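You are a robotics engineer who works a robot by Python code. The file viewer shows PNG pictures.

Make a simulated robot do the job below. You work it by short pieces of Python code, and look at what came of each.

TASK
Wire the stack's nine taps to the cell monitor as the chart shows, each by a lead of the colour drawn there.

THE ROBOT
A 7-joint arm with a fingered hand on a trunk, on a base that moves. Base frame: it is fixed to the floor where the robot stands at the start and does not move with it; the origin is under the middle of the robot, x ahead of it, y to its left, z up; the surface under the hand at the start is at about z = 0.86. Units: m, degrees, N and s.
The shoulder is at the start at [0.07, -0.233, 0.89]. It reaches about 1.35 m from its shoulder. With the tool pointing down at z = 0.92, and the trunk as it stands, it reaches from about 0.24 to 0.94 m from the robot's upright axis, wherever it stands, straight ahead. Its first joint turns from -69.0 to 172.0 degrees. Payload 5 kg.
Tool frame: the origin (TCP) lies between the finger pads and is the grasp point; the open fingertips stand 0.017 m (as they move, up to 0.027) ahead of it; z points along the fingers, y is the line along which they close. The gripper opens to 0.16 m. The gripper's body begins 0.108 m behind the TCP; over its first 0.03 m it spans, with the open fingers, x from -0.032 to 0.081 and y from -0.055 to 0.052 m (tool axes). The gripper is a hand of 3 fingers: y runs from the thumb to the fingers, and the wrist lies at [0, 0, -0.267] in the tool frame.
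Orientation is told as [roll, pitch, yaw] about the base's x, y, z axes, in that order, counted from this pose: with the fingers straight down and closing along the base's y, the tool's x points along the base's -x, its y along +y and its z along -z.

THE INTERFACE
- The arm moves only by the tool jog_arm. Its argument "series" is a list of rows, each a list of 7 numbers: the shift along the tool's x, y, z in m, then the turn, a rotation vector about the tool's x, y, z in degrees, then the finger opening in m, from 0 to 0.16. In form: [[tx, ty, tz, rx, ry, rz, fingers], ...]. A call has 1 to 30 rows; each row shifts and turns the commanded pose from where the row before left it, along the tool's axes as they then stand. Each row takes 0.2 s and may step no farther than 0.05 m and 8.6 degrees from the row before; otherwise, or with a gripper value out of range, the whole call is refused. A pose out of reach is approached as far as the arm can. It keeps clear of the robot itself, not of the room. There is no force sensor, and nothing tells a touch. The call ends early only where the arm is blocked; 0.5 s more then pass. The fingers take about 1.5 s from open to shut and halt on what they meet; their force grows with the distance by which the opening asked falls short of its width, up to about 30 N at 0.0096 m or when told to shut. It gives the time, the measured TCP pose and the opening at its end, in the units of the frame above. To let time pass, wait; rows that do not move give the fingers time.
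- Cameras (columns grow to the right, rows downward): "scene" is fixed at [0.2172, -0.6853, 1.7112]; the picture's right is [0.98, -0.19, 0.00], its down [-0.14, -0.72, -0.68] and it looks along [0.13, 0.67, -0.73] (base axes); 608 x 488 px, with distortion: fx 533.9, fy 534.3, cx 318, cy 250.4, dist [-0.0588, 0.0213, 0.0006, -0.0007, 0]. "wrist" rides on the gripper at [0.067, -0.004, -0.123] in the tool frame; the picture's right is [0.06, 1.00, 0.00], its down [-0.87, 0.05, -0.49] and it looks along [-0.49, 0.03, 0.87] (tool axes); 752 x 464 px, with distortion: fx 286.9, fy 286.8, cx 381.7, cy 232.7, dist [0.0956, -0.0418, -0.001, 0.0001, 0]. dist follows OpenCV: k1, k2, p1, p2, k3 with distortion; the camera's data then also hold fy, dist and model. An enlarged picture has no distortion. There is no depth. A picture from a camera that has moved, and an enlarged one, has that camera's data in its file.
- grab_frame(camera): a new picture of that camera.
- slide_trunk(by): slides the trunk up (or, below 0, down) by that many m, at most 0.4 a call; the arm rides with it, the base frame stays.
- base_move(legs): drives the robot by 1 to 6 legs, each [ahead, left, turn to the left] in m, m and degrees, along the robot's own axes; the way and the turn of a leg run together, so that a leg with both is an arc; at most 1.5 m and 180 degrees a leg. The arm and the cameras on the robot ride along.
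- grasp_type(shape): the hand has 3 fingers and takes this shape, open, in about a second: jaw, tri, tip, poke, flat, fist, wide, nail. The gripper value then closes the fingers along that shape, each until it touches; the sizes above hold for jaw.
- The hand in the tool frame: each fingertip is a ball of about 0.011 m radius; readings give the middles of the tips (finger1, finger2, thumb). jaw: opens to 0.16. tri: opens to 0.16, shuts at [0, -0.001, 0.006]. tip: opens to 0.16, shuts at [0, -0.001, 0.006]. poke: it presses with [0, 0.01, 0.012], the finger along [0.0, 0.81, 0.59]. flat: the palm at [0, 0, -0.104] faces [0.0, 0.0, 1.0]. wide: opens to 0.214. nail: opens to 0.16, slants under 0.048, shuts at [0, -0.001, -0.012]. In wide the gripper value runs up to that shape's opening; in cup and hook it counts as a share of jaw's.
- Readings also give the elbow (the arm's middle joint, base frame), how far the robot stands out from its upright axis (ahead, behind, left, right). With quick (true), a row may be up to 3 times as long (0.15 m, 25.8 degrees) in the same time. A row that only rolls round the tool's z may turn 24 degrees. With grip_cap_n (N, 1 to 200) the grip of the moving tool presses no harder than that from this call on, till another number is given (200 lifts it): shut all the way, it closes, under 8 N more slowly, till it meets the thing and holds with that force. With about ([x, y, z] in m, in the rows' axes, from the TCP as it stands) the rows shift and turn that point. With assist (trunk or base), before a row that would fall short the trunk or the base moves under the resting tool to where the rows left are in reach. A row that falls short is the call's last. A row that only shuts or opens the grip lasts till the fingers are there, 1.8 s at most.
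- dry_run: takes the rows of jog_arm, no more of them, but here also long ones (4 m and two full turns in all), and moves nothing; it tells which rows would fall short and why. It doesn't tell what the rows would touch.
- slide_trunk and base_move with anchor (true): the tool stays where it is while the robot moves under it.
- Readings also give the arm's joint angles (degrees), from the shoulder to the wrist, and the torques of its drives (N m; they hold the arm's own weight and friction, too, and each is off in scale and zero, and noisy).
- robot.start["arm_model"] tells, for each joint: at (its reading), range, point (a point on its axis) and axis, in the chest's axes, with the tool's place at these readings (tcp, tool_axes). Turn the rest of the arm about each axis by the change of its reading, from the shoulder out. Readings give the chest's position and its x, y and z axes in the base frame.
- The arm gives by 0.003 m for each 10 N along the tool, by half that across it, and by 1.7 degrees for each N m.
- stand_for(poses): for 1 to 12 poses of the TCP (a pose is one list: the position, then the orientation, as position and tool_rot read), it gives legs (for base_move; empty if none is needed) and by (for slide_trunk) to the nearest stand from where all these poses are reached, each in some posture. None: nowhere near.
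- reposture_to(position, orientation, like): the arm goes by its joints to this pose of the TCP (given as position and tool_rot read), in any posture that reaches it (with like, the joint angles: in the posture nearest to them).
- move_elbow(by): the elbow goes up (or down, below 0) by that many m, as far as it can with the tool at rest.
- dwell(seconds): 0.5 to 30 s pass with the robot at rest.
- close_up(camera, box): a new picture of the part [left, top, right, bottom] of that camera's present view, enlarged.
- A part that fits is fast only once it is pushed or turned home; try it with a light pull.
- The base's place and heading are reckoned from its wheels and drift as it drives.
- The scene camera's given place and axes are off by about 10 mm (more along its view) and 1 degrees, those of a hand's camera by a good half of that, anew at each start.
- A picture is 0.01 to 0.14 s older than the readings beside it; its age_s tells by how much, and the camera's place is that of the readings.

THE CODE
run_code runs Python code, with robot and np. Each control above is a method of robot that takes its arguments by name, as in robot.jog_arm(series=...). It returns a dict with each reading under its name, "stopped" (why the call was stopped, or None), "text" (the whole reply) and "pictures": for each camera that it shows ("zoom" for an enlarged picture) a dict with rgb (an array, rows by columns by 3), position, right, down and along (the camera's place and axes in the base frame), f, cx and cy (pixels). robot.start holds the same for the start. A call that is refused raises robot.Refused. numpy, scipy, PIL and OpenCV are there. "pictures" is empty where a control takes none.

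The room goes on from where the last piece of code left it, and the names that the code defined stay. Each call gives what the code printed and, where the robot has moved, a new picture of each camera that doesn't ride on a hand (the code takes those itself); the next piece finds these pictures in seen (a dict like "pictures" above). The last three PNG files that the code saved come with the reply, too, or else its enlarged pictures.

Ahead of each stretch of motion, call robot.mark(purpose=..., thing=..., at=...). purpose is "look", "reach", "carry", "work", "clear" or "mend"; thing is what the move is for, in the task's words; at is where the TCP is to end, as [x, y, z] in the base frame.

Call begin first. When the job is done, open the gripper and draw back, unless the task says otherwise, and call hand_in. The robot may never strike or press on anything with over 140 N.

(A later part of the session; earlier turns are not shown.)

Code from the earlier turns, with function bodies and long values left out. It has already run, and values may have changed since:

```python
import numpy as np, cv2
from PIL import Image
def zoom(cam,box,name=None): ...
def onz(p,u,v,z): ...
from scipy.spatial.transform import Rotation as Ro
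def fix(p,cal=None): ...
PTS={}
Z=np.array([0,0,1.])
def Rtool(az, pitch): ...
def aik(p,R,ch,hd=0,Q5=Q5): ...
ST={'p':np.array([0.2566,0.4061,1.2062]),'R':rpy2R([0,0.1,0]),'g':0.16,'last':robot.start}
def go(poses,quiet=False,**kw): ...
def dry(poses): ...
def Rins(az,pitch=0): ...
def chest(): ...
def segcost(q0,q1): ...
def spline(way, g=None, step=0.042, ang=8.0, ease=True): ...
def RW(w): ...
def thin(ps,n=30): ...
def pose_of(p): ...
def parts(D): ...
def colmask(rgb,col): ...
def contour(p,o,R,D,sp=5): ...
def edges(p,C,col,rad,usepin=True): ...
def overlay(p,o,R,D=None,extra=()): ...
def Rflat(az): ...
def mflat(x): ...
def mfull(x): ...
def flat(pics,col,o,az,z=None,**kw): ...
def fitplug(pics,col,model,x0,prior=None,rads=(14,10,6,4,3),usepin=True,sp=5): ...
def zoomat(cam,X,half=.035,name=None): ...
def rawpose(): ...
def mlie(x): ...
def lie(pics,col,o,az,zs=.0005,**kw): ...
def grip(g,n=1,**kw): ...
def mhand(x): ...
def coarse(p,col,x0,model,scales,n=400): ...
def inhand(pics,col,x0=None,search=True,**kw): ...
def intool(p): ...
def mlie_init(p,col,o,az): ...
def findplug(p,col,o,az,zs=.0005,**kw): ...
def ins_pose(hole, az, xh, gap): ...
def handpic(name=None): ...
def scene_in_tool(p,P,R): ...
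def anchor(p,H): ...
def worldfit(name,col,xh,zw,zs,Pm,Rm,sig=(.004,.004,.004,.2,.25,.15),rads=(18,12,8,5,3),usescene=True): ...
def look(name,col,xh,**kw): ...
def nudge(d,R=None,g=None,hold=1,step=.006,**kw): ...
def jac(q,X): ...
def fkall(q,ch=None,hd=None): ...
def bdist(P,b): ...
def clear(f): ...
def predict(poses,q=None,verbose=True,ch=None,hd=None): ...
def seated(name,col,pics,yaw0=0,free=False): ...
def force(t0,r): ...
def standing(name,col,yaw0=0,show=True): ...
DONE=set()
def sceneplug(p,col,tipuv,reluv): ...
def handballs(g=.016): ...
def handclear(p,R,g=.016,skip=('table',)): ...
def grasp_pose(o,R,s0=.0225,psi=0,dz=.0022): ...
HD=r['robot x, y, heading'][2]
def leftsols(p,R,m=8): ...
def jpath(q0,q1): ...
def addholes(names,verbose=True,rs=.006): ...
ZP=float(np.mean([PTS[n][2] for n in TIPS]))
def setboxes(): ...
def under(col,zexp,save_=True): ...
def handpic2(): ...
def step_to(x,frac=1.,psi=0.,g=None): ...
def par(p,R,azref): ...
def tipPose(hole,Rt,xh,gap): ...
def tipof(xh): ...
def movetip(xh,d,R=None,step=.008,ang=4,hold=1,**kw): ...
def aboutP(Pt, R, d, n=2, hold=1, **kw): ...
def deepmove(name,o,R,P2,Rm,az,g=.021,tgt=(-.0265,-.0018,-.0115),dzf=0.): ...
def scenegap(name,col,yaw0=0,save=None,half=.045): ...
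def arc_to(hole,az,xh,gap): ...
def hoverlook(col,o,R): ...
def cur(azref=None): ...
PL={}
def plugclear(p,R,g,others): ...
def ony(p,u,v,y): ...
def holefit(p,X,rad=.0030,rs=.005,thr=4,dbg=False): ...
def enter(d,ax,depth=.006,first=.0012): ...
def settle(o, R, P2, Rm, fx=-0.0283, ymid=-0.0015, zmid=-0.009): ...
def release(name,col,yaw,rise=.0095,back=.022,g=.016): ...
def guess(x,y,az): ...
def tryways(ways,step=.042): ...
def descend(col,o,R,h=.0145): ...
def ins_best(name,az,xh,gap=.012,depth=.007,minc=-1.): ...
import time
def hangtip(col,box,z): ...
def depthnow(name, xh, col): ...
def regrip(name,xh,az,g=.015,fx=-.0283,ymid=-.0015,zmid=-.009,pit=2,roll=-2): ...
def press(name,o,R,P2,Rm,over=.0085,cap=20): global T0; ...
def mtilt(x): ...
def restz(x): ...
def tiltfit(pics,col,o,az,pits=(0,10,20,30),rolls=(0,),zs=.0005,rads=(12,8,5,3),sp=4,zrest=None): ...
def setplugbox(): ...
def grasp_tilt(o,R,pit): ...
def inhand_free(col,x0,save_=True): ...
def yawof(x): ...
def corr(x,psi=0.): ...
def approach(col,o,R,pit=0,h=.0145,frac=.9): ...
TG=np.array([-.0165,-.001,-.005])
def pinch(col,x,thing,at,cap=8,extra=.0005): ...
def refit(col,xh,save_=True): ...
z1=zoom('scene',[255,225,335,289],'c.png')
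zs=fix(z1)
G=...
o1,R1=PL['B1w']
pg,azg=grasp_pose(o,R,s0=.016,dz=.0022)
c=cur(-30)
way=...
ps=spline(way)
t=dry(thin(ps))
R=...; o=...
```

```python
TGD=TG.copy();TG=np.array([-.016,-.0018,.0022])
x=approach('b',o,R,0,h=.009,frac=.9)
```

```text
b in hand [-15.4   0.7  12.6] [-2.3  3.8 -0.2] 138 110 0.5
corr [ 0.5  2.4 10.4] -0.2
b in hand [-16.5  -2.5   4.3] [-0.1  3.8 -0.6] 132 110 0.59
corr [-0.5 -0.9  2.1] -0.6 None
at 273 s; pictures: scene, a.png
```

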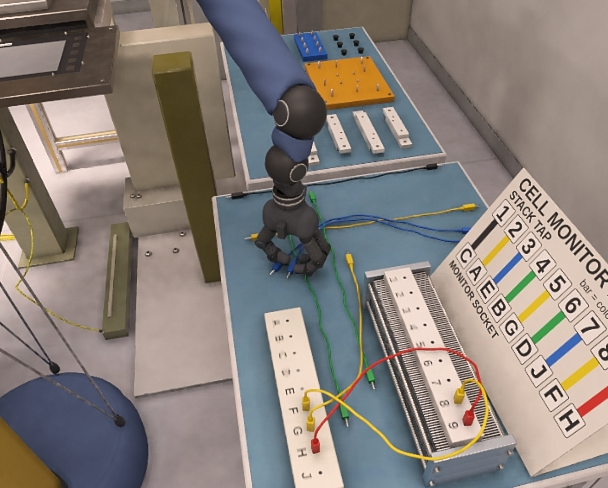

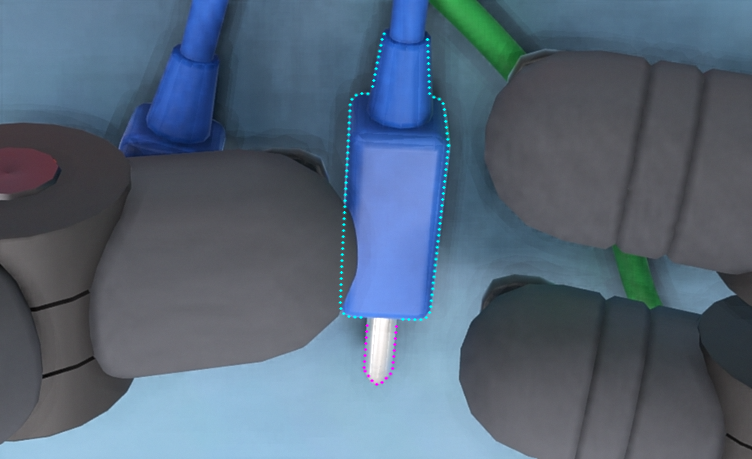

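```python
p=ST['p']+ST['R']@np.array([-.0005,0,.0023])
go([(p,ST['R'],ST['g'])],quiet=True);r=grip(0.,grip_cap_n=8)
p0=ST['p'].copy();Rr=ST['R'];pe=p0-Rr[:,0]*.058
robot.mark(purpose="carry",thing="blue plug into the open, for a deep grip",at=[float(v) for v in pe])
r=go([(p0+[0,0,.005],Rr,0.)])
x=inhand_free('b',np.array([-.016,-.001,.002,.05,.04,.03]))
```

```text
t 275.0 pos [0.3207 0.0791 0.8703] err mm [ 0.2 -1.5  1.9] rot err [ 0.2  0.1 -0.3] open 0.004 stopped None
  q [77.7, 18.8, 122.7, 109.0, 66.4, -20.4, -123.4] elbow [0.197, 0.4545, 1.4046] trunk [-0.924, 0.016] tips [[0.015, 0.0118, -0.0111], [-0.0157, 0.0117, -0.0121], [0.0001, -0.0147, -0.0126]]
t 275.5 pos [0.3188 0.0793 0.8726] err mm [-1.7 -1.3 -0.8] rot err [ 0.2  0.1 -0.3] open 0.0043 stopped None
  q [77.9, 18.8, 122.4, 109.3, 66.6, -20.3, -123.7] elbow [0.1961, 0.4539, 1.4058] trunk [-0.924, 0.016] tips [[0.015, 0.0118, -0.0111], [-0.0157, 0.0117, -0.0121], [0.0001, -0.0147, -0.0126]]
b in hand [-16.   -1.6   2. ] [-0.3  1.8  0.3] 98 80 0.49
at 276 s; pictures: scene, a.png
```

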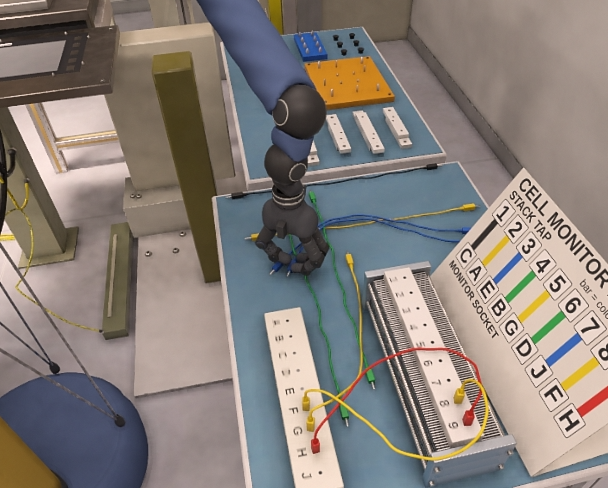

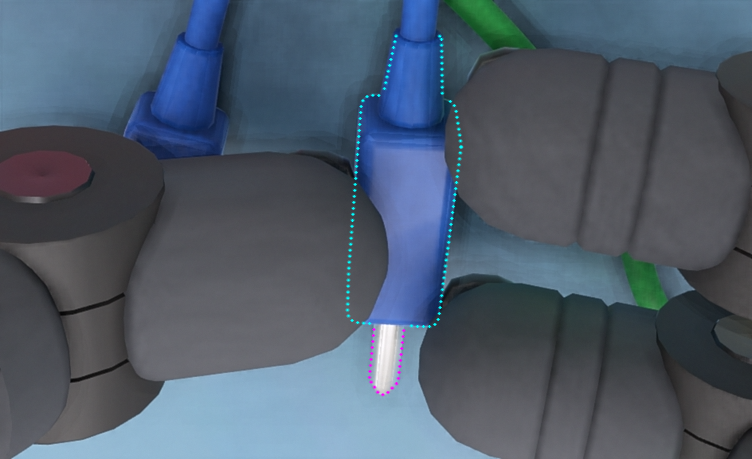

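```python
a=-Rr[:,0]
r=go([(p0+a*.012+[0,0,.008],Rr,0.),(p0+a*.032+[0,0,.009],Rr,0.),(p0+a*.05+[0,0,.006],Rr,0.),(pe+[0,0,.001],Rr,0.),(pe,Rr,0.),(pe,Rr,.018)])
TG=TGD.copy()
x=inhand_free('b',np.array([-.016,-.001,.002,0,0.02,0]));print(corr(x))
```

```text
t 277.6 pos [0.2894 0.0297 0.8685] err mm [-1.2 -1.2  0.1] rot err [ 0.2  0.1 -0.3] open 0.0162 stopped None
  q [75.5, 22.4, 123.9, 111.7, 68.4, -23.0, -130.2] elbow [0.2185, 0.4213, 1.3872] trunk [-0.924, 0.016] tips [[0.0149, 0.0202, -0.0115], [-0.015, 0.0205, -0.0112], [-0.0001, -0.0211, -0.013]]
b in hand [-15.3  -2.2   1.4] [0.9 1.6 3.3] 144 121 0.41
(array([ 0.0012, -0.0003,  0.0064]), np.float64(3.3178156380560258))
at 278 s; pictures: scene, a.png
```

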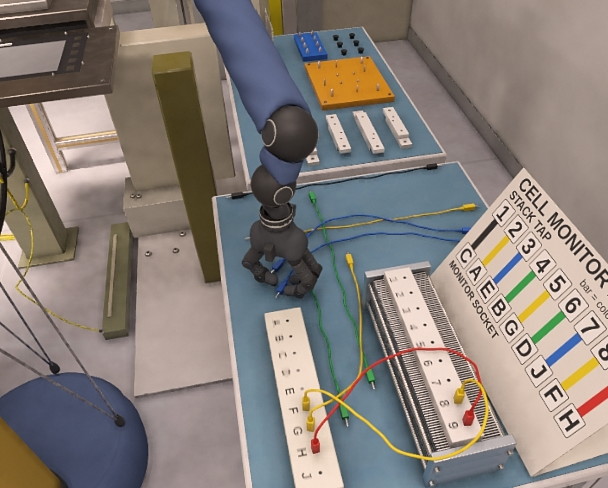

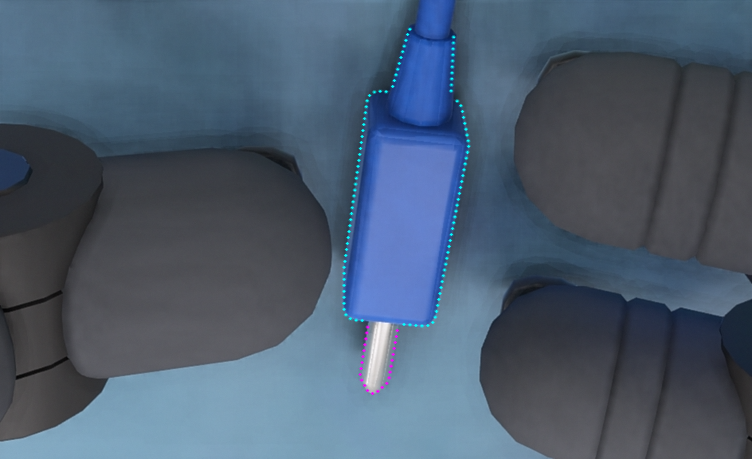

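```python
robot.mark(purpose="reach",thing="blue plug, deep grip",at=[float(v) for v in ST['p']-[0,0,.007]])
r=step_to(x,frac=.85);x=inhand_free('b',np.array([-.0165,-.001,-.004,0,0.02,0]));print(corr(x))
xh=pinch('b',x,"blue lead to tap 7",PTS['s7']+[0,0,.04])
z=zoom('scene',[250,190,490,310],'b.png')
```

```text
b in hand [-16.8  -0.6  -3.2] [-1.3  1.3  0.5] 147 128 0.45
(array([-0.0003,  0.0006,  0.0018]), np.float64(0.5211383872423199))
t 280.8 pos [0.2901 0.0316 0.8847] err mm [-1.1  0.1 -0. ] rot err [0.1 0.2 0.2] open 0.0083 stopped None
  q [76.8, 22.3, 122.6, 113.1, 69.1, -22.0, -128.4] elbow [0.2207, 0.4246, 1.4] trunk [-0.924, 0.016] tips [[0.0155, 0.0139, -0.0113], [-0.0153, 0.0144, -0.0127], [-0.0002, -0.0167, -0.0132]]
b in hand [-15.8  -1.3  -6.8] [3.1 0.6 2.4] tip [-31.4  -1.9  -6.7] 115 106 0.42
at 281 s; pictures: scene, a.png, b.png
```

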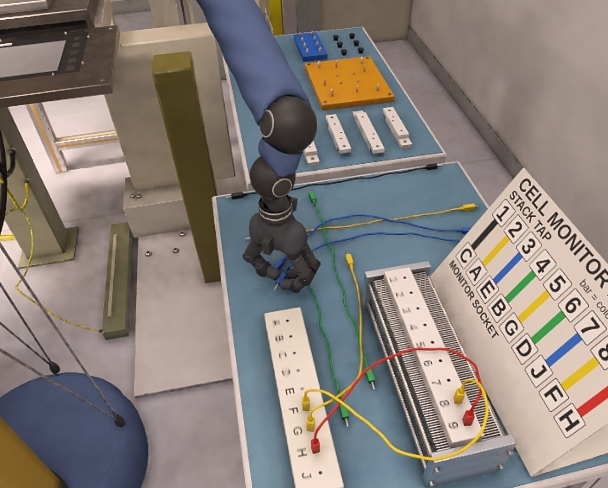

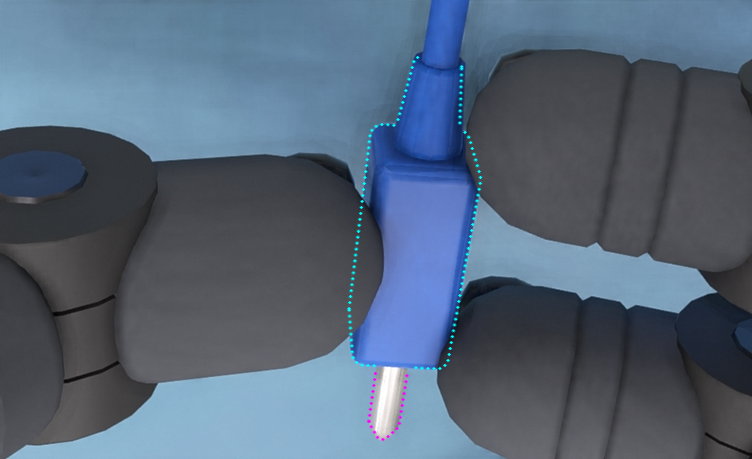

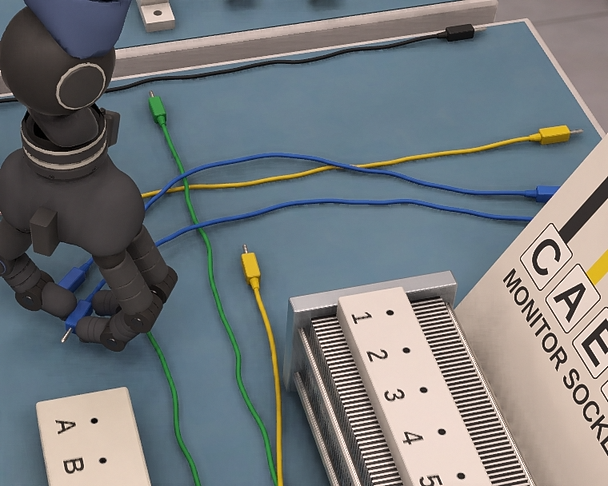

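```python
ph,Rh=ins_best('s7',150,xh,gap=.009);ph=ph+[0,.003,0];e=par(ph,Rh,-30)
c=cur(-50);c=[*c[:3],-50,0,-50-c[3]+c[5],0.] if abs(c[4])<3 else None
print(c,np.degrees(Ro.from_matrix(RW(c).T@ST['R']).magnitude()))
wayA=[c,[.325,.065,1.05,-50,0,-100,0.],[.42,.105,1.28,-50,0,-88,0.],[.47,.11,1.365,-50,2,-82,0.]]
wayB=[wayA[-1],[.475,.075,1.33,-50,8,-80,0.],[.48,-.02,1.29,-48,24,-72,0.],[.49,-.15,1.22,-42,50,-55,0.],[.50,-.265,1.11,-33,78,-24,0.],e[:6]+[0.]]
psA=spline(wayA,step=.038);psB=spline(wayB,step=.032)
t=dry(thin(psA,12)+thin(psB,18));print(len(psA),len(psB),t.split('\n')[0]);q=predict(psA);q=predict(psB,q);predict([(ph-[0,0,.025],Rh)],q)
if t.startswith('every'):
    r=go(psA+[psA[-1]]);xh=refit('b',xh)
```

```text
tilt 2.2 pitch 2.0 roll -4.0 [('strip', -0.9), ('s8', 6.8), ('stack', 12.5)]
[0.2912378176114641, 0.03148825203201296, 0.884709715317261, -50, 0, -105.64400967296484, 0.0] 2.4210832534325575e-15
15 19 every row is in reach
pred q [119.  16.  88. 105.  75.  25. -95.] E [0.17 0.43 1.79] P5 [0.427 0.102 1.717] end (433, 'chart') worst (148, 'monitor')
pred q [ 41.  20. 139.  96. -47. -24.  48.] E [0.13 0.29 1.13] P5 [ 0.215 -0.106  0.992] end (27, 'monitor') worst (27, 'monitor')
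pred q [ 40.  19. 139.  93. -47. -22.  48.] E [0.11 0.28 1.11] P5 [ 0.212 -0.107  0.971] end (8, 'monitor') worst (8, 'monitor')
t 284.7 pos [0.4687 0.1101 1.3667] err mm [-1.3  0.1  1.7] rot err [ 0.1  0.2 -0.1] open 0.0071 stopped None
  q [123.4, 15.1, 90.3, 105.9, 68.8, 27.4, -96.3] elbow [0.1431, 0.4118, 1.8254] trunk [-0.924, 0.016] tips [[0.0155, 0.0139, -0.0113], [-0.0153, 0.0144, -0.0127], [0.0002, -0.0165, -0.0133]]
b in hand [-14.6  -1.6  -7.5] [-2.   0.9  3.4] tip [-30.1  -2.5  -7.2] 116 95 0.45
at 285 s; pictures: scene, a.png
```

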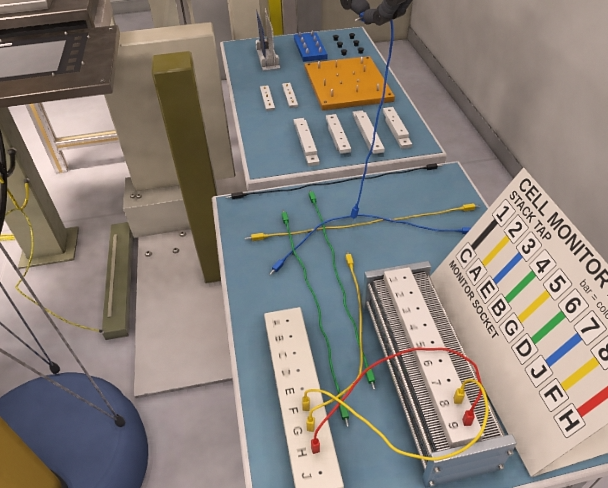

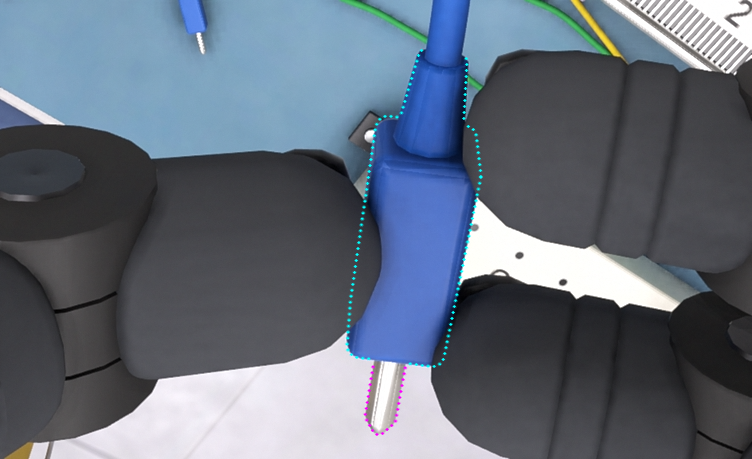

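```python
for i in range(8):
    print(hangtip('b',[340,180,420,250],.93));time.sleep(.1)
xh=refit('b',np.array([-.0155,-.0015,-.0065,.04,0.,.05]))
z=zoom('scene',[320,170,440,266],'b.png')
```

```text
[0.5076 0.1317 0.93  ]
[0.5112 0.1309 0.93  ]
[0.513 0.129 0.93 ]
[0.5153 0.1291 0.93  ]
[0.5153 0.1266 0.93  ]
[0.5153 0.1266 0.93  ]
[0.5156 0.1272 0.93  ]
[0.5153 0.1266 0.93  ]
b in hand [-14.8  -1.5  -7.5] [-2.1 -0.1  3.5] tip [-30.4  -2.5  -7.5] 121 94 0.49
at 289 s; pictures: a.png, b.png
```

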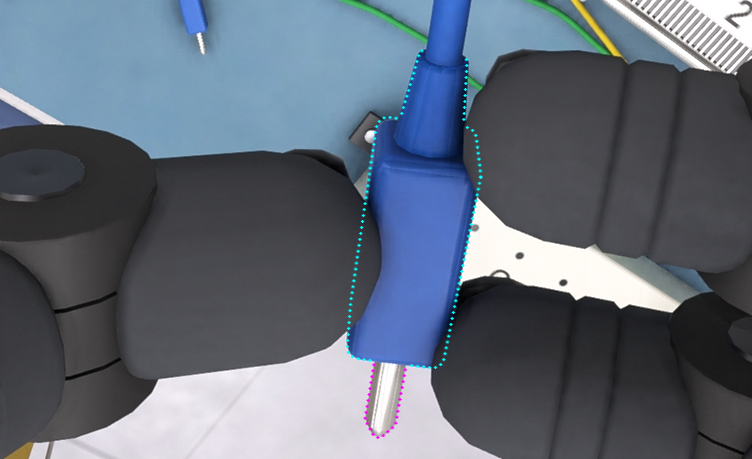

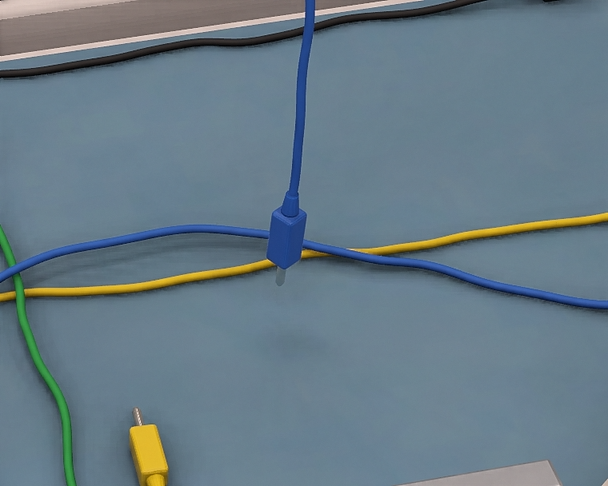

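```python
Rh=Rins(151,4)@Ro.from_rotvec([0,0,np.radians(-4)]).as_matrix()
ph=PTS['s7']+Z*.01-Rh@tipof(xh)+[0,.003,0];e=par(ph,Rh,-30);print(handclear(ph-[0,.003,.015],Rh,.007))
wayB=[wayA[-1],[.482,.085,1.325,-50,8,-80,0.],[.49,-.02,1.285,-48,24,-72,0.],[.495,-.15,1.22,-44,52,-52,0.],[.50,-.265,1.11,-34,78,-22,0.],e[:6]+[0.]]
psB=spline(wayB,step=.032);t=dry(thin(psB));print(len(psB),t.split('\n')[0]);q=predict(psB);predict([(ph-[0,0,.018],Rh)],q)
if t.startswith('every'):
    robot.mark(purpose="carry",thing="blue lead to tap 7",at=[float(v) for v in ph])
    r=go(psB);print(clear(fkall(np.array(r['joint angles']))))
    xh,d,ax=look('s7','b',xh,sig=(.001,.001,.001,.1,.05,.1))
```

```text
[('strip', 0.6), ('s8', 4.4), ('stack', 14.6)]
19 every row is in reach
pred q [ 44.  23. 141.  97. -50. -29.  46.] E [0.15 0.29 1.15] P5 [ 0.218 -0.109  1.   ] end (33, 'monitor') worst (33, 'monitor')
pred q [ 42.  22. 141.  95. -49. -27.  46.] E [0.14 0.28 1.14] P5 [ 0.216 -0.11   0.984] end (19, 'monitor') worst (19, 'monitor')
t 293.8 pos [ 0.5102 -0.3043  1.0085] err mm [ 0.2  0.3 -1.9] rot err [ 0.1  0.5 -0.1] open 0.0071 stopped None
  q [49.4, 28.6, 146.5, 96.3, -55.0, -33.7, 40.4] elbow [0.1913, 0.2786, 1.1951] trunk [-0.924, 0.016] tips [[0.0155, 0.0139, -0.0113], [-0.0153, 0.0144, -0.0127], [-0.0001, -0.0145, -0.0125]]
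(34, 'monitor')
hand [-15.2  -1.4  -6.7] [-4.3 -0.2  4.2] (wrist only [-14.9  -1.5  -7. ] [-4.5  0.3  4.1] ) 81 64 0.49 anchor [ 0.1 -2.   1.2] sd [0.3 0.1 0.3]
tip-hole mm [1.4 0.4 8.2] front-hole [ 2.4 -0.2 23.7] lean deg [ 3.8 -2.3] tcp [ 0.5109 -0.307   1.0089]
at 294 s; pictures: scene, a.png, b.png
```

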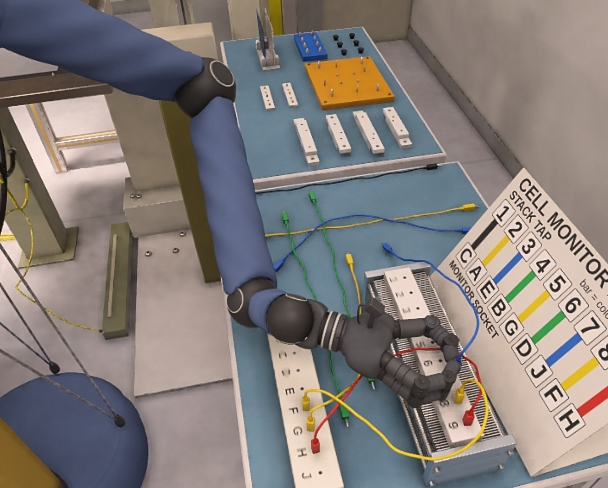

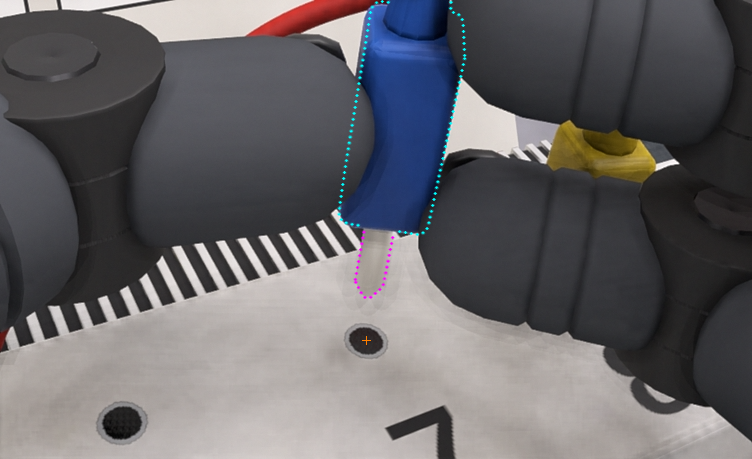

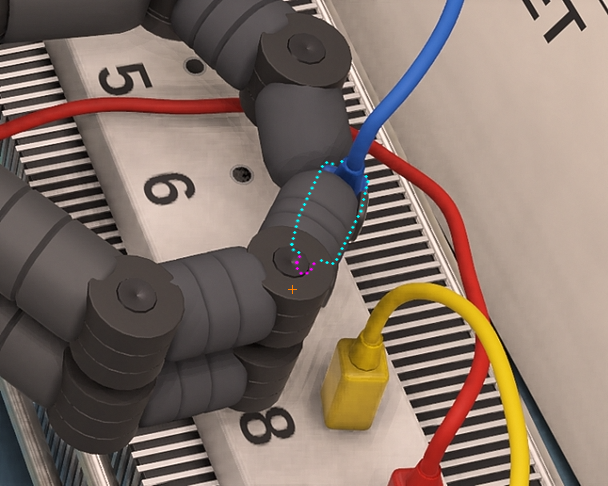

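```python
def stage1(name,col,xh,d,ax,depth=.008,R=None):
    r=movetip(xh,-d+ax*.0028,R,quiet=True)
    xh,d,ax=look(name,col,xh,sig=(.001,.001,.0007,.1,.04,.1))
    lat=(d-ax*d[2]/ax[2])[:2]
    if np.linalg.norm(lat)>.0028 or not .0008<d[2]<.006: print('CHECK',lat);return xh,d,ax,None
    robot.mark(purpose="work",thing="plug into "+("tap " if name[0]=='s' else "socket ")+name[1],at=[float(v) for v in ST['p']-[0,0,.009]])
    r=enter(d,ax,depth=depth)
    xh2,d2=depthnow(name,xh,col);return xh2,d,ax,d2
xh2,d,ax,d2=stage1('s7','b',xh,d,ax,depth=.0075)
```

```text
hand [-15.7  -1.3  -6.5] [-4.1 -0.8  3.8] (wrist only [-15.4  -1.4  -6.7] [-4.  -1.3  4. ] ) 70 59 0.44 anchor [-0.3 -2.2  1.1] sd [0.2 0.1 0.3]
tip-hole mm [ 0.1 -0.8  3. ] front-hole [ 1.3 -1.4 18.5] lean deg [ 4.4 -2.1] tcp [ 0.5097 -0.3079  1.0043]
t 295.4 pos [ 0.509  -0.304   0.9952] err mm [ 0.9 -0.   0.6] rot err [-0.2 -0.  -0.1] open 0.0075 stopped None
  q [44.0, 23.6, 142.5, 95.0, -50.6, -28.5, 44.7] elbow [0.1445, 0.2805, 1.1505] trunk [-0.924, 0.016] tips [[0.0155, 0.0139, -0.0113], [-0.0153, 0.0144, -0.0127], [-0.0004, -0.015, -0.0141]]
  force on hand N [0.7 0.4 4. ]
hand [-15.4  -1.   -6.5] [-4.  -0.9  3.1] tip-hole [-0.6  0.1 -4.9] lean [ 4.5 -1.4] anchor [ 1.6 -2.1  2. ] 55 47
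at 295 s; pictures: scene, b.png, a.png
```

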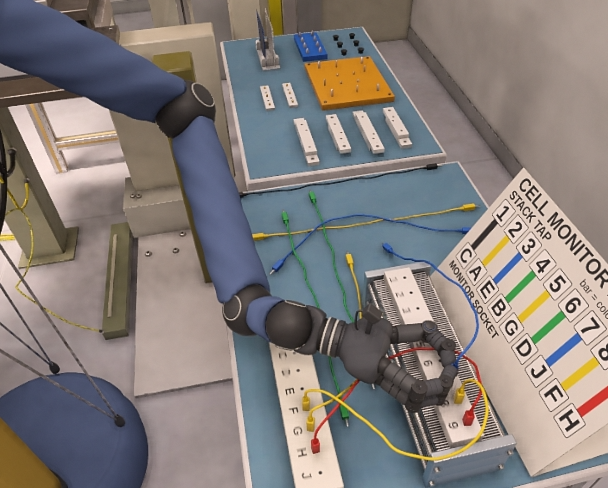

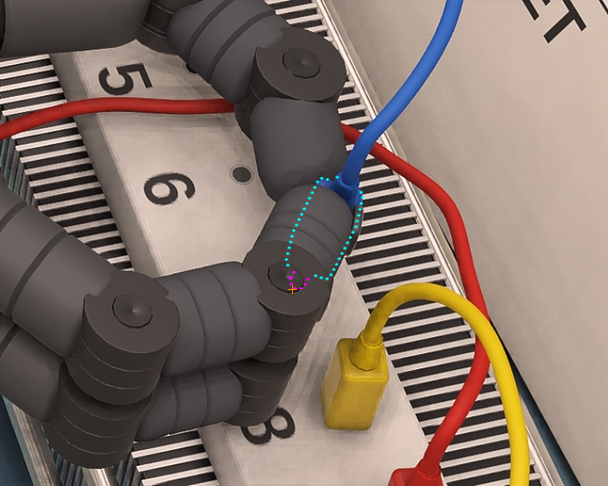

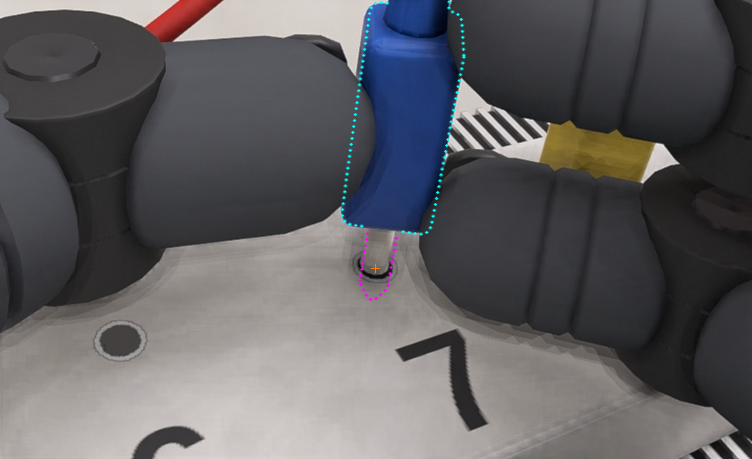

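```python
r=go(regrip('s7',xh2,150,fx=-.029,ymid=-.0007,zmid=-.008,pit=5,roll=-2))
o,R,P2,Rm=standing('s7','b',-32);dd=settle(o,R,P2,Rm);print(dd,clear(fkall(np.array(r['joint angles']))))
```

```text
move [ 2.3 -1.7 13.2] [('s8', 4.4), ('strip', 12.9)]
t 296.8 pos [ 0.5108 -0.3048  1.0081] err mm [0.4 0.8 0.3] rot err [ 0.2 -0.   0.1] open 0.0156 stopped None
  q [42.8, 21.0, 137.8, 97.2, -44.9, -28.1, 49.2] elbow [0.1285, 0.2924, 1.134] trunk [-0.924, 0.016] tips [[0.0149, 0.0191, -0.0126], [-0.0161, 0.0174, -0.0124], [-0.0003, -0.0187, -0.0132]]
s7 gap mm 10.86 yaw -30 tilt [-1.6  2.3] off [ 0.03 -0.04] 110 87 0.5 sd 0.32
anchors [[0.0, -1.1, 0.3], [-0.4, -0.6, 0.0]] plug in tool [-26.7  -1.   -8.1] [-0.5  3.8 -0.7] tcp [ 0.5111 -0.3077  1.0073]
[-0.0003  0.      0.0016] (40, 'monitor')
at 297 s; pictures: scene, a.png, b.png
```

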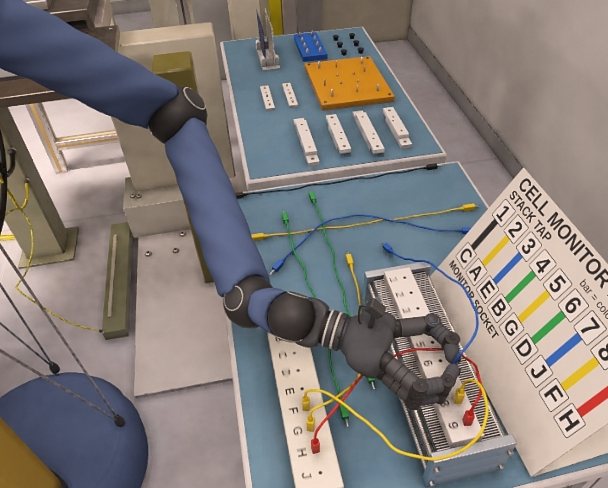

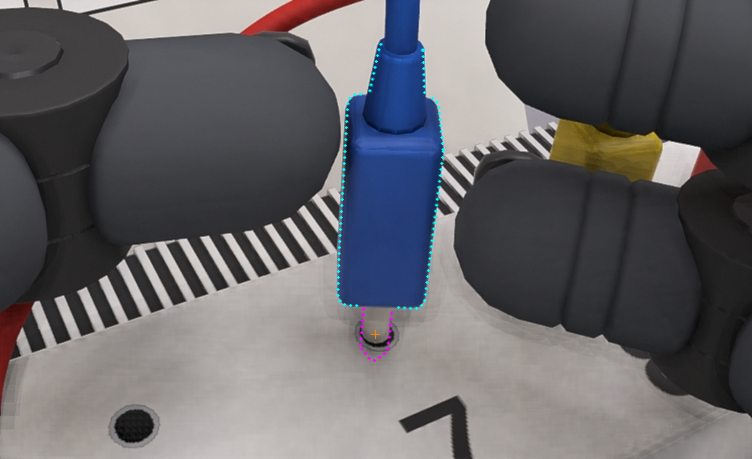

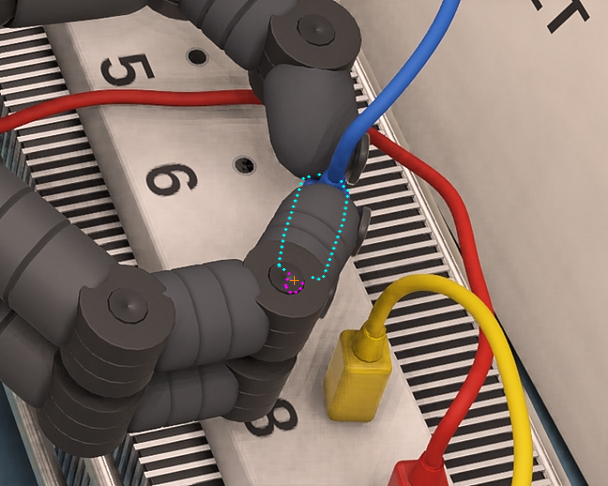

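```python
F,tr=press('s7',o,R,P2,Rm,over=.012)
o,R,P2,Rm=standing('s7','b',-28)
```

```text
t 301.0 pos [ 0.5071 -0.3074  0.9971] err mm [-1.7 -0.9 10.5] rot err [-0.2 -0.1 -0.2] open 0.0022 stopped None
  q [33.5, 13.8, 128.7, 96.4, -35.2, -21.7, 57.2] elbow [0.0488, 0.2781, 1.0727] trunk [-0.924, 0.016] tips [[0.0154, 0.0068, -0.0116], [-0.0154, 0.0132, -0.0115], [0.0001, -0.0152, -0.0141]]
  force on hand N [ 4.2  4.2 23. ]
gap 10.8 travel [ -2.8  -1.1 -11. ]
s7 gap mm 0.28 yaw -8 tilt [ 2.1 -0.4] off [-0.16 -0.18] 50 29 0.78 sd 0.47
anchors [[-0.2, -2.5, 0.4]] plug in tool [-27.3  -4.2  -6.4] [22.1  4.9  3.2] tcp [ 0.5075 -0.31    0.9976]
at 301 s; pictures: scene, c.png, a.png, b.png
```

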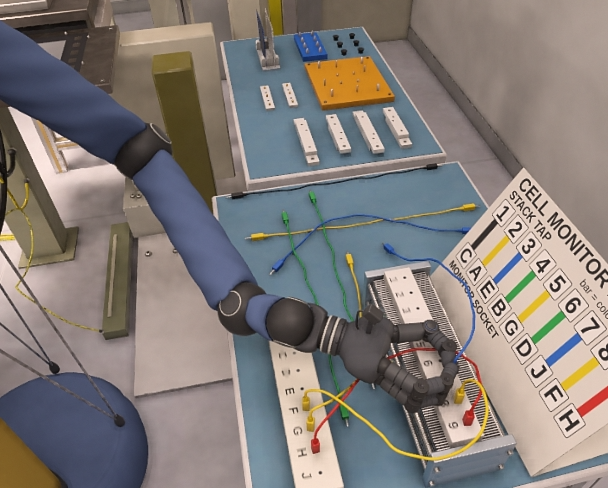

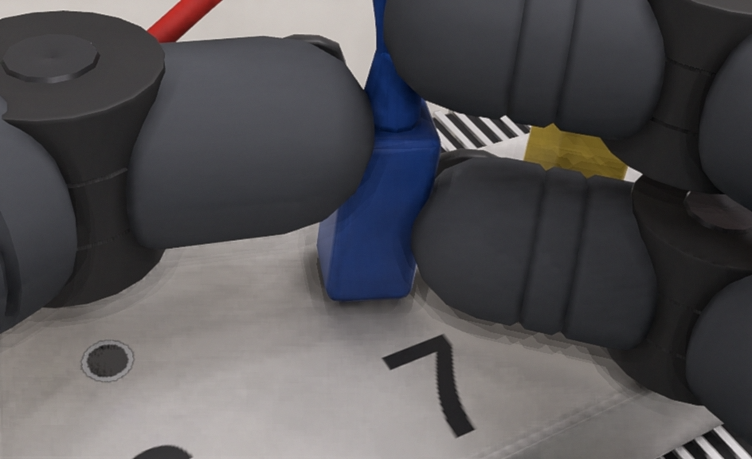

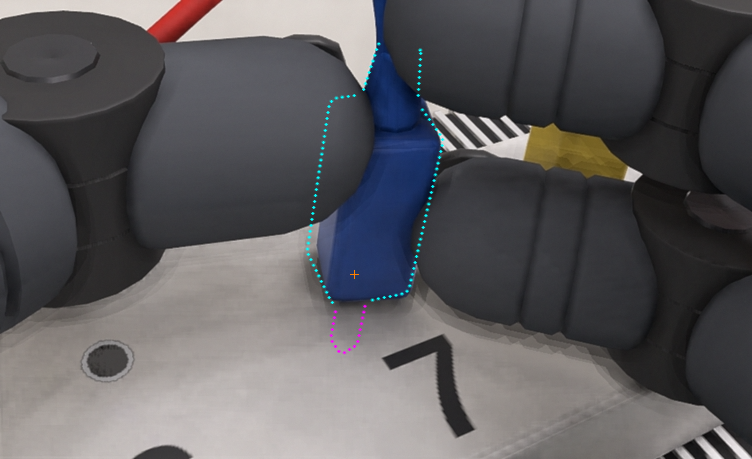

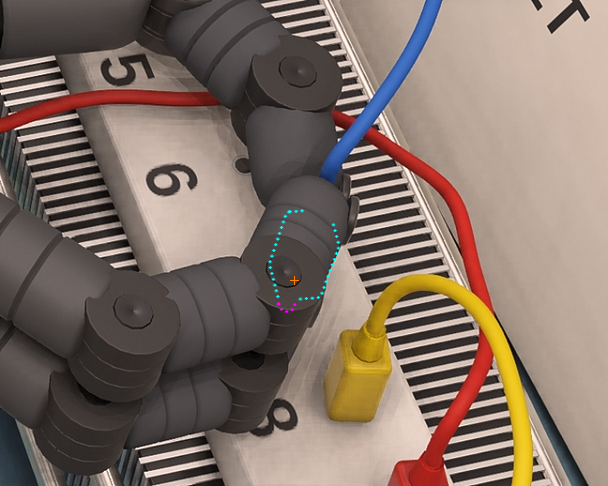

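```python
o,R,P2,Rm=release('s7','b',-20,rise=.013)
z=zoom('scene',[350,215,440,287],'c.png')
```

```text
force on hand N [3.9 2.2 0.8]
t 303.1 pos [ 0.4872 -0.2967  1.0076] err mm [-2.6 -1.2  0. ] rot err [0.1 0.3 0. ] open 0.0165 stopped None
  q [34.3, 11.7, 128.7, 100.6, -35.9, -23.3, 59.1] elbow [0.036, 0.2915, 1.0703] trunk [-0.924, 0.016] tips [[0.0154, 0.0183, -0.0122], [-0.0148, 0.0188, -0.0121], [0.0005, -0.0198, -0.0135]]
s7 gap mm 0.28 yaw -21 tilt [ 0.7 -0.8] off [ 0.02 -0.05] 107 98 0.25 sd 0.17
anchors [[0.3, -1.4, 0.7], [1.6, -4.2, 3.8]] plug in tool [-33.2  -4.1  16.3] [9.2 5.9 2.6] tcp [ 0.489  -0.2986  1.0054]
at 303 s; pictures: scene, a.png, b.png, c.png
```

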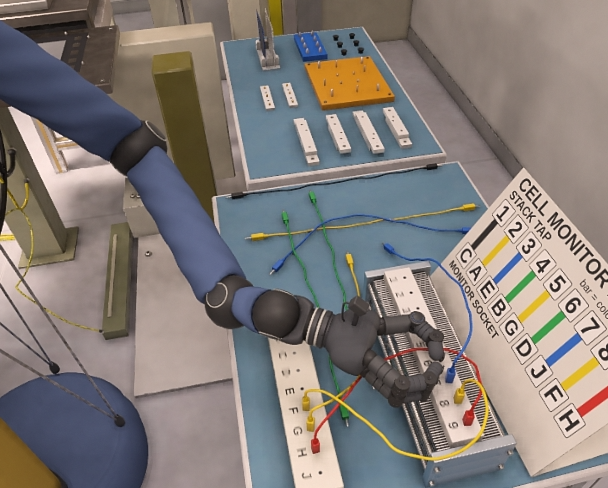

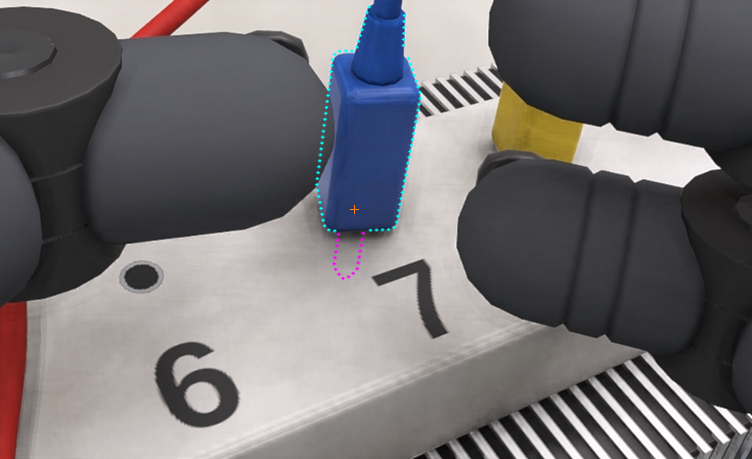

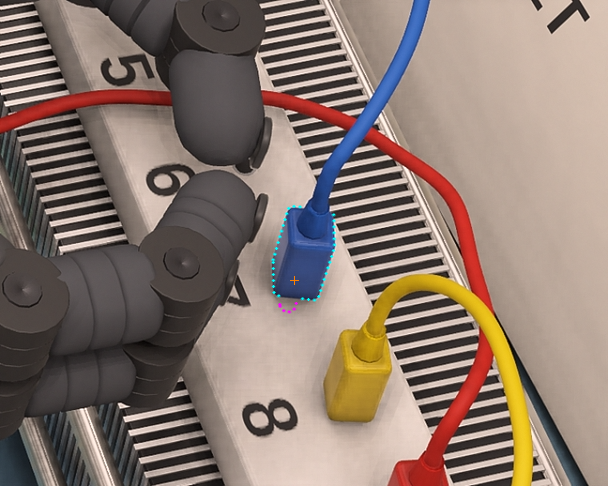

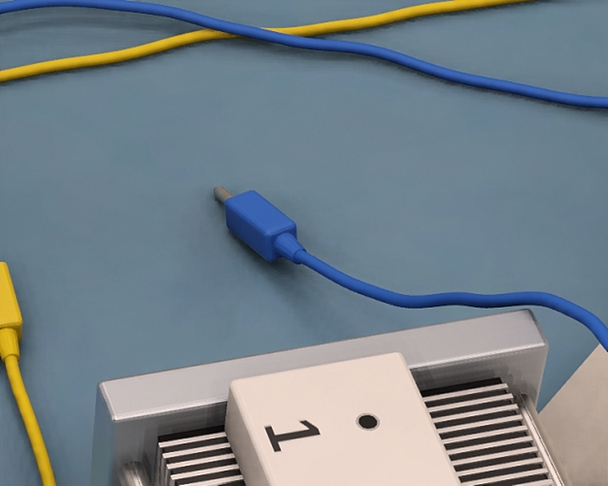

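```python
DONE.add('s7');setplugbox()
zs=fix(z);o0=onz(zs,236,207,ZP+.001);o1=onz(zs,300,257,ZP+.011);az0=np.degrees(np.arctan2(*(o1-o0)[1::-1]));print(o0,az0)
xt=tiltfit([zs],'b',o0,az0,pits=(5,15,25),rolls=(-15,0,15));o,R,_=mtilt(xt);Image.fromarray(overlay(zs,o,R)).save('a.png')
xg=np.array([-.0168,-.0025,-.0055,.08,.1,.06])
for az in (195,200,205,210,215):
    p_,R_=ins_pose(PTS['mJ'],az,xg,-.007);p2=p_+[0,0,.004]+R_[:,2]*.003
    A=aik(p_,R_,chest(),HD);A=A[(A[:,10]>3)]
    print(az,handclear(p_,R_,.015)[:2],handclear(p2,R_,.015)[:2],len(A))
    B=A[(A[:,2]>20)&(A[:,1]<100)]
    for a in B[::max(1,len(B)//3)]: print('   ',np.round(a[:11]),np.round(fkall(a[:7])['E'],2),clear(fkall(a[:7])))
```

```text
[0.5291 0.0949 0.8677] -74.80642709076263
b front [0.5304 0.0953 0.8666] az,pitch,roll [-77.   17.4   4.6] 56 56 0.23 sd [0.3 0.6 0.6] [0.9 1.1 3.3]
195 [('mH', -2.1), ('monitor', 1.7)] [('mH', -4.8), ('monitor', 5.4)] 48
    [-15.   4. 127.  79. -80.   4.  89.  -0.  -0.   1.   4.] [-0.23 -0.08  1.  ] (46, 'table')
    [-34.  -4.  96.  84. -48.  24. 105.  -0.  -0.   1.  19.] [-0.37 -0.18  1.07] (46, 'table')
    [-50.  -3.  70.  87. -16.  32. 123.  -0.  -0.   1.  16.] [-0.41 -0.28  1.17] (46, 'table')
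200 [('mH', 0.1), ('monitor', 1.7)] [('mH', -2.5), ('monitor', 5.4)] 46
    [-20.   4. 121.  75. -80.   9.  89.  -0.  -0.   1.   4.] [-0.25 -0.12  1.02] (46, 'table')
    [-38.  -2.  93.  81. -50.  29. 104.  -0.  -0.   1.  21.] [-0.36 -0.21  1.09] (46, 'table')
    [-52.  -1.  70.  84. -20.  37. 122.  -0.  -0.   1.  14.] [-0.4  -0.29  1.18] (46, 'table')
    [-63.   5.  50.  85.  10.  38. 140.  -0.  -0.   1.   3.] [-0.37 -0.36  1.26] (46, 'table')
205 [('monitor', 1.7), ('mH', 2.4)] [('mH', -0.4), ('monitor', 5.4)] 44
    [-26.   5. 115.  72. -80.  15.  88.  -0.  -0.   1.   4.] [-0.26 -0.16  1.04] (45, 'table')
    [-41.   1.  89.  78. -52.  34. 103.  -0.  -0.   1.  24.] [-0.35 -0.24  1.11] (45, 'table')
    [-53.   2.  70.  81. -24.  42. 120.  -0.  -0.   1.  13.] [-0.38 -0.31  1.19] (45, 'table')
    [-62.   6.  53.  82.   4.  44. 137.  -0.  -0.   1.   4.] [-0.36 -0.37  1.26] (45, 'table')
210 [('monitor', 1.7), ('mH', 4.6)] [('mH', 1.8), ('monitor', 5.4)] 41
    [-31.   7. 109.  68. -80.  22.  87.  -0.  -0.   1.   4.] [-0.26 -0.21  1.07] (45, 'table')
    [-44.   4.  86.  74. -54.  39. 101.  -0.  -0.   1.  22.] [-0.33 -0.27  1.13] (45, 'table')
    [-54.   4.  69.  78. -28.  47. 117.  -0.  -0.   1.  12.] [-0.36 -0.33  1.2 ] (45, 'table')
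    [-62.   8.  54.  79.  -2.  49. 134.  -0.  -0.   1.   4.] [-0.35 -0.37  1.26] (45, 'table')
215 [('monitor', 1.7), ('mH', 6.9)] [('mH', 3.9), ('monitor', 5.4)] 39
    [-36.   9. 102.  64. -80.  29.  84.  -0.  -0.   1.   4.] [-0.26 -0.25  1.1 ] (45, 'table')
    [-48.   7.  81.  70. -54.  46. 100.  -0.  -0.   1.  18.] [-0.32 -0.31  1.16] (45, 'table')
    [-57.   8.  66.  74. -28.  52. 117.  -0.  -0.   1.   9.] [-0.33 -0.35  1.22] (45, 'table')
at 303 s; pictures: a.png
```

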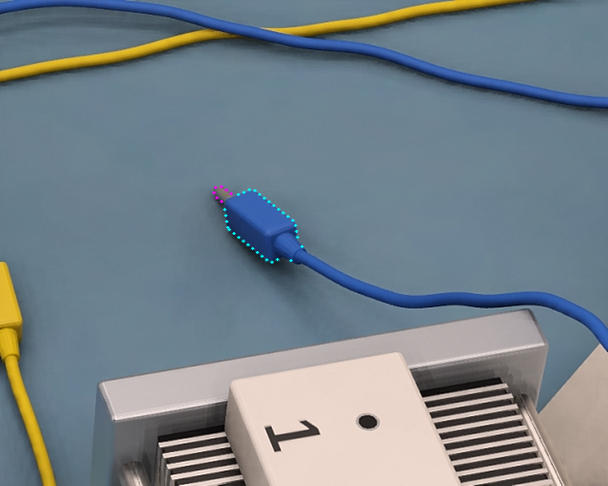

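```python
TG=np.array([-.017,-.001,-.005]);TGD=TG.copy()
pit=11;pg,Rg,azg=grasp_tilt(o,R,pit);print(pg,azg,handclear(pg,Rg,.019))
c=cur(-30);hv=pg-Rg[:,2]*.06
way=[c,[.475,-.27,1.08,-35,76,-1,.018],[.48,-.1,1.13,-58,45,0,.019],[.525,.075,1.03,-75,15,0,.019],[*hv,azg,pit,0,.019]]
ps=spline(way);t=dry(thin(ps));print(len(ps),t.split('\n')[0]);q=predict(ps)
if t.startswith('every'):
    robot.mark(purpose="reach",thing="blue lead's free plug, for socket J",at=[float(v) for v in pg])
    r=go(ps)
    zw=zoomat('wrist',o+R[:,0]*.012,.04)
    xt=tiltfit([zw],'b',o,azg,pits=(12,17,22),rolls=(5,));o,R,_=mtilt(xt);Image.fromarray(overlay(zw,o,R)).save('b.png')
    x=approach('b',o,R,max(0,np.degrees(xt[4])-6))
```

```text
[0.5334 0.0778 0.865 ] -76.9978684362512 [('stack', 68.3), ('strip', 87.8), ('monitor', 189.5)]
16 every row is in reach
pred q [ 86.  25. 120.  87.  52.   3.  27.] E [0.25 0.42 1.48] P5 [0.512 0.153 1.278] end (149, 'stack') worst (94, 'monitor')
t 306.7 pos [0.5314 0.0888 0.9227] err mm [ 0.6 -0.2 -1.2] rot err [-0.2  0.1 -0.1] open 0.0181 stopped None
  q [85.4, 24.2, 118.4, 87.0, 53.3, 2.2, 27.9] elbow [0.2351, 0.4253, 1.4782] trunk [-0.924, 0.016] tips [[0.0149, 0.02, -0.0116], [-0.0153, 0.0203, -0.011], [-0.0002, -0.021, -0.013]]
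b front [0.5306 0.0971 0.8666] az,pitch,roll [-76.7  16.9  -0.4] 150 139 0.39 sd [0.1 0.2 0.6] [0.2 1.1 0.7]
b in hand [-16.5  -4.3   9.1] [ 0.4  5.8 -0.1] 141 120 0.39
corr [ 0.4 -3.3 14.1] -0.0
b in hand [-18.2   0.5  -2.3] [-1.8  5.6  0.3] 139 127 0.43
corr [-1.3  1.6  2.7] 0.2 None
at 309 s; pictures: scene, b.png, a.png
```

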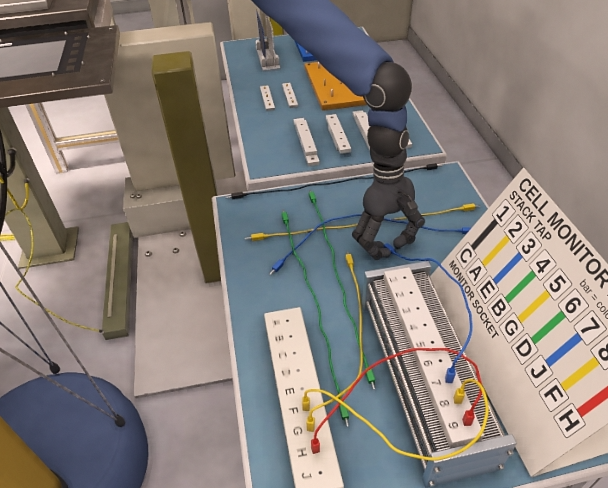

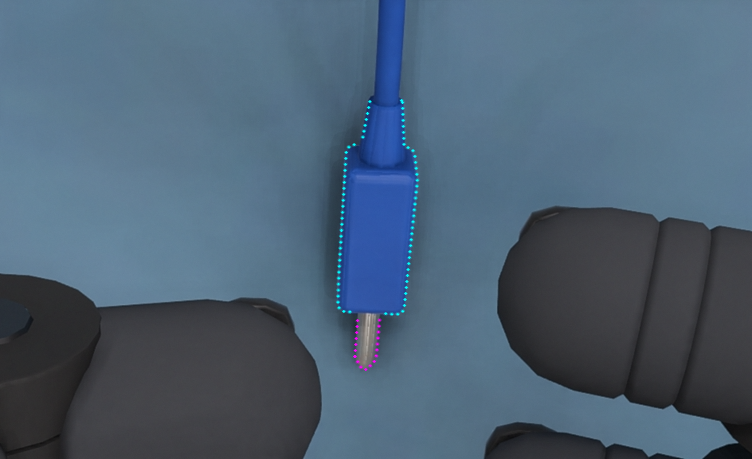

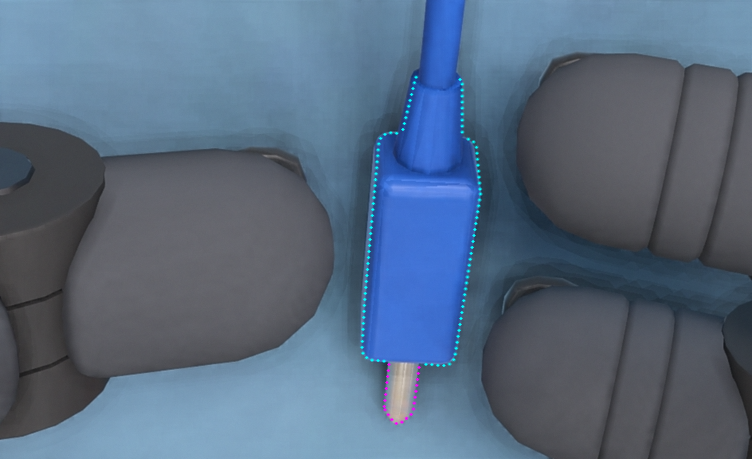

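```python
def pinch(col,x,thing,at,cap=8,extra=.0003):
    d,yaw=corr(x);d[2]+=extra;d[1]*=.6
    p=ST['p']+ST['R']@d
    go([(p,ST['R'],ST['g'])],quiet=True)
    r=grip(0.,grip_cap_n=cap,quiet=True)
    x1=np.array([-.0168,-.003,-.0055,.04+x[3]*.5,x[4],.08])
    robot.mark(purpose="carry",thing=thing,at=[float(v) for v in at])
    p0=ST['p'].copy();r=go([(p0+[0,0,h],ST['R'],0.) for h in (.006,.014,.024)])
    return refit(col,x1)
xh=pinch('b',x,"blue lead to socket J",PTS['mJ']+[0,0,.04])
ph,Rh=ins_best('mJ',214,xh,gap=.014);e=par(ph,Rh,30);print(e)
c=cur(-77)
way=[c,[.52,.04,1.03,-77,18,0,0.],[.46,-.12,1.22,-62,42,0,0.],[.36,-.33,1.27,-35,66,0,0.],[.27,-.45,1.15,0,80,0,0.],[.265,-.42,1.03,27,83,0,0.],e[:6]+[0.]]
ps=spline(way,step=.038);t=dry(thin(ps));print(len(ps),t.split('\n')[0]);q=predict(ps)
print([round(float(np.linalg.norm(p-PTS['s7']-[0,0,.038])),2) for p,_,_ in ps])
```

```text
t 311.3 pos [0.533  0.0791 0.8888] err mm [-2.2 -2.6 -0. ] rot err [-0.1 -0.1  0.1] open 0.007 stopped None
  q [82.3, 25.3, 120.7, 84.4, 52.1, 0.7, 28.9] elbow [0.2412, 0.4096, 1.4503] trunk [-0.924, 0.016] tips [[0.0149, 0.0147, -0.0113], [-0.0147, 0.0132, -0.0112], [-0.0003, -0.0152, -0.0135]]
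b in hand [-17.3  -2.3  -5.6] [5.1 6.5 5.6] tip [-32.8  -3.9  -3.9] 102 90 0.38
tilt 0.2 pitch 6.0 roll -6.0 [('monitor', 2.6), ('mH', 7.1), ('mG', 35.4)]
[0.28777882242418273, -0.37070655545013426, 0.952155559295669, 34.0, 84.0, -6.000000000000002, 0.0]
30 would fall short: row 22, 23, 24, 25, 26, 27, 28 (row 22: joint 6 at its end (1 is at the shoulder); short by 0.008 m and 1.0 degrees; another posture of the arm reaches the last pose; with assist the robot looks for a place from which the rows are in reach)
pred q [ 147.  110.   95.   71.  -68. -154.   -3.] E [ 0.18 -0.24  1.34] P5 [ 0.114 -0.438  0.969] end (54, 'table') worst (54, 'table')
[0.39, 0.37, 0.36, 0.34, 0.33, 0.32, 0.31, 0.3, 0.3, 0.29, 0.28, 0.28, 0.27, 0.27, 0.28, 0.28, 0.29, 0.3, 0.31, 0.31, 0.31, 0.32, 0.31, 0.3, 0.29, 0.27, 0.26, 0.25, 0.24, 0.23]
at 311 s; pictures: scene, a.png
```

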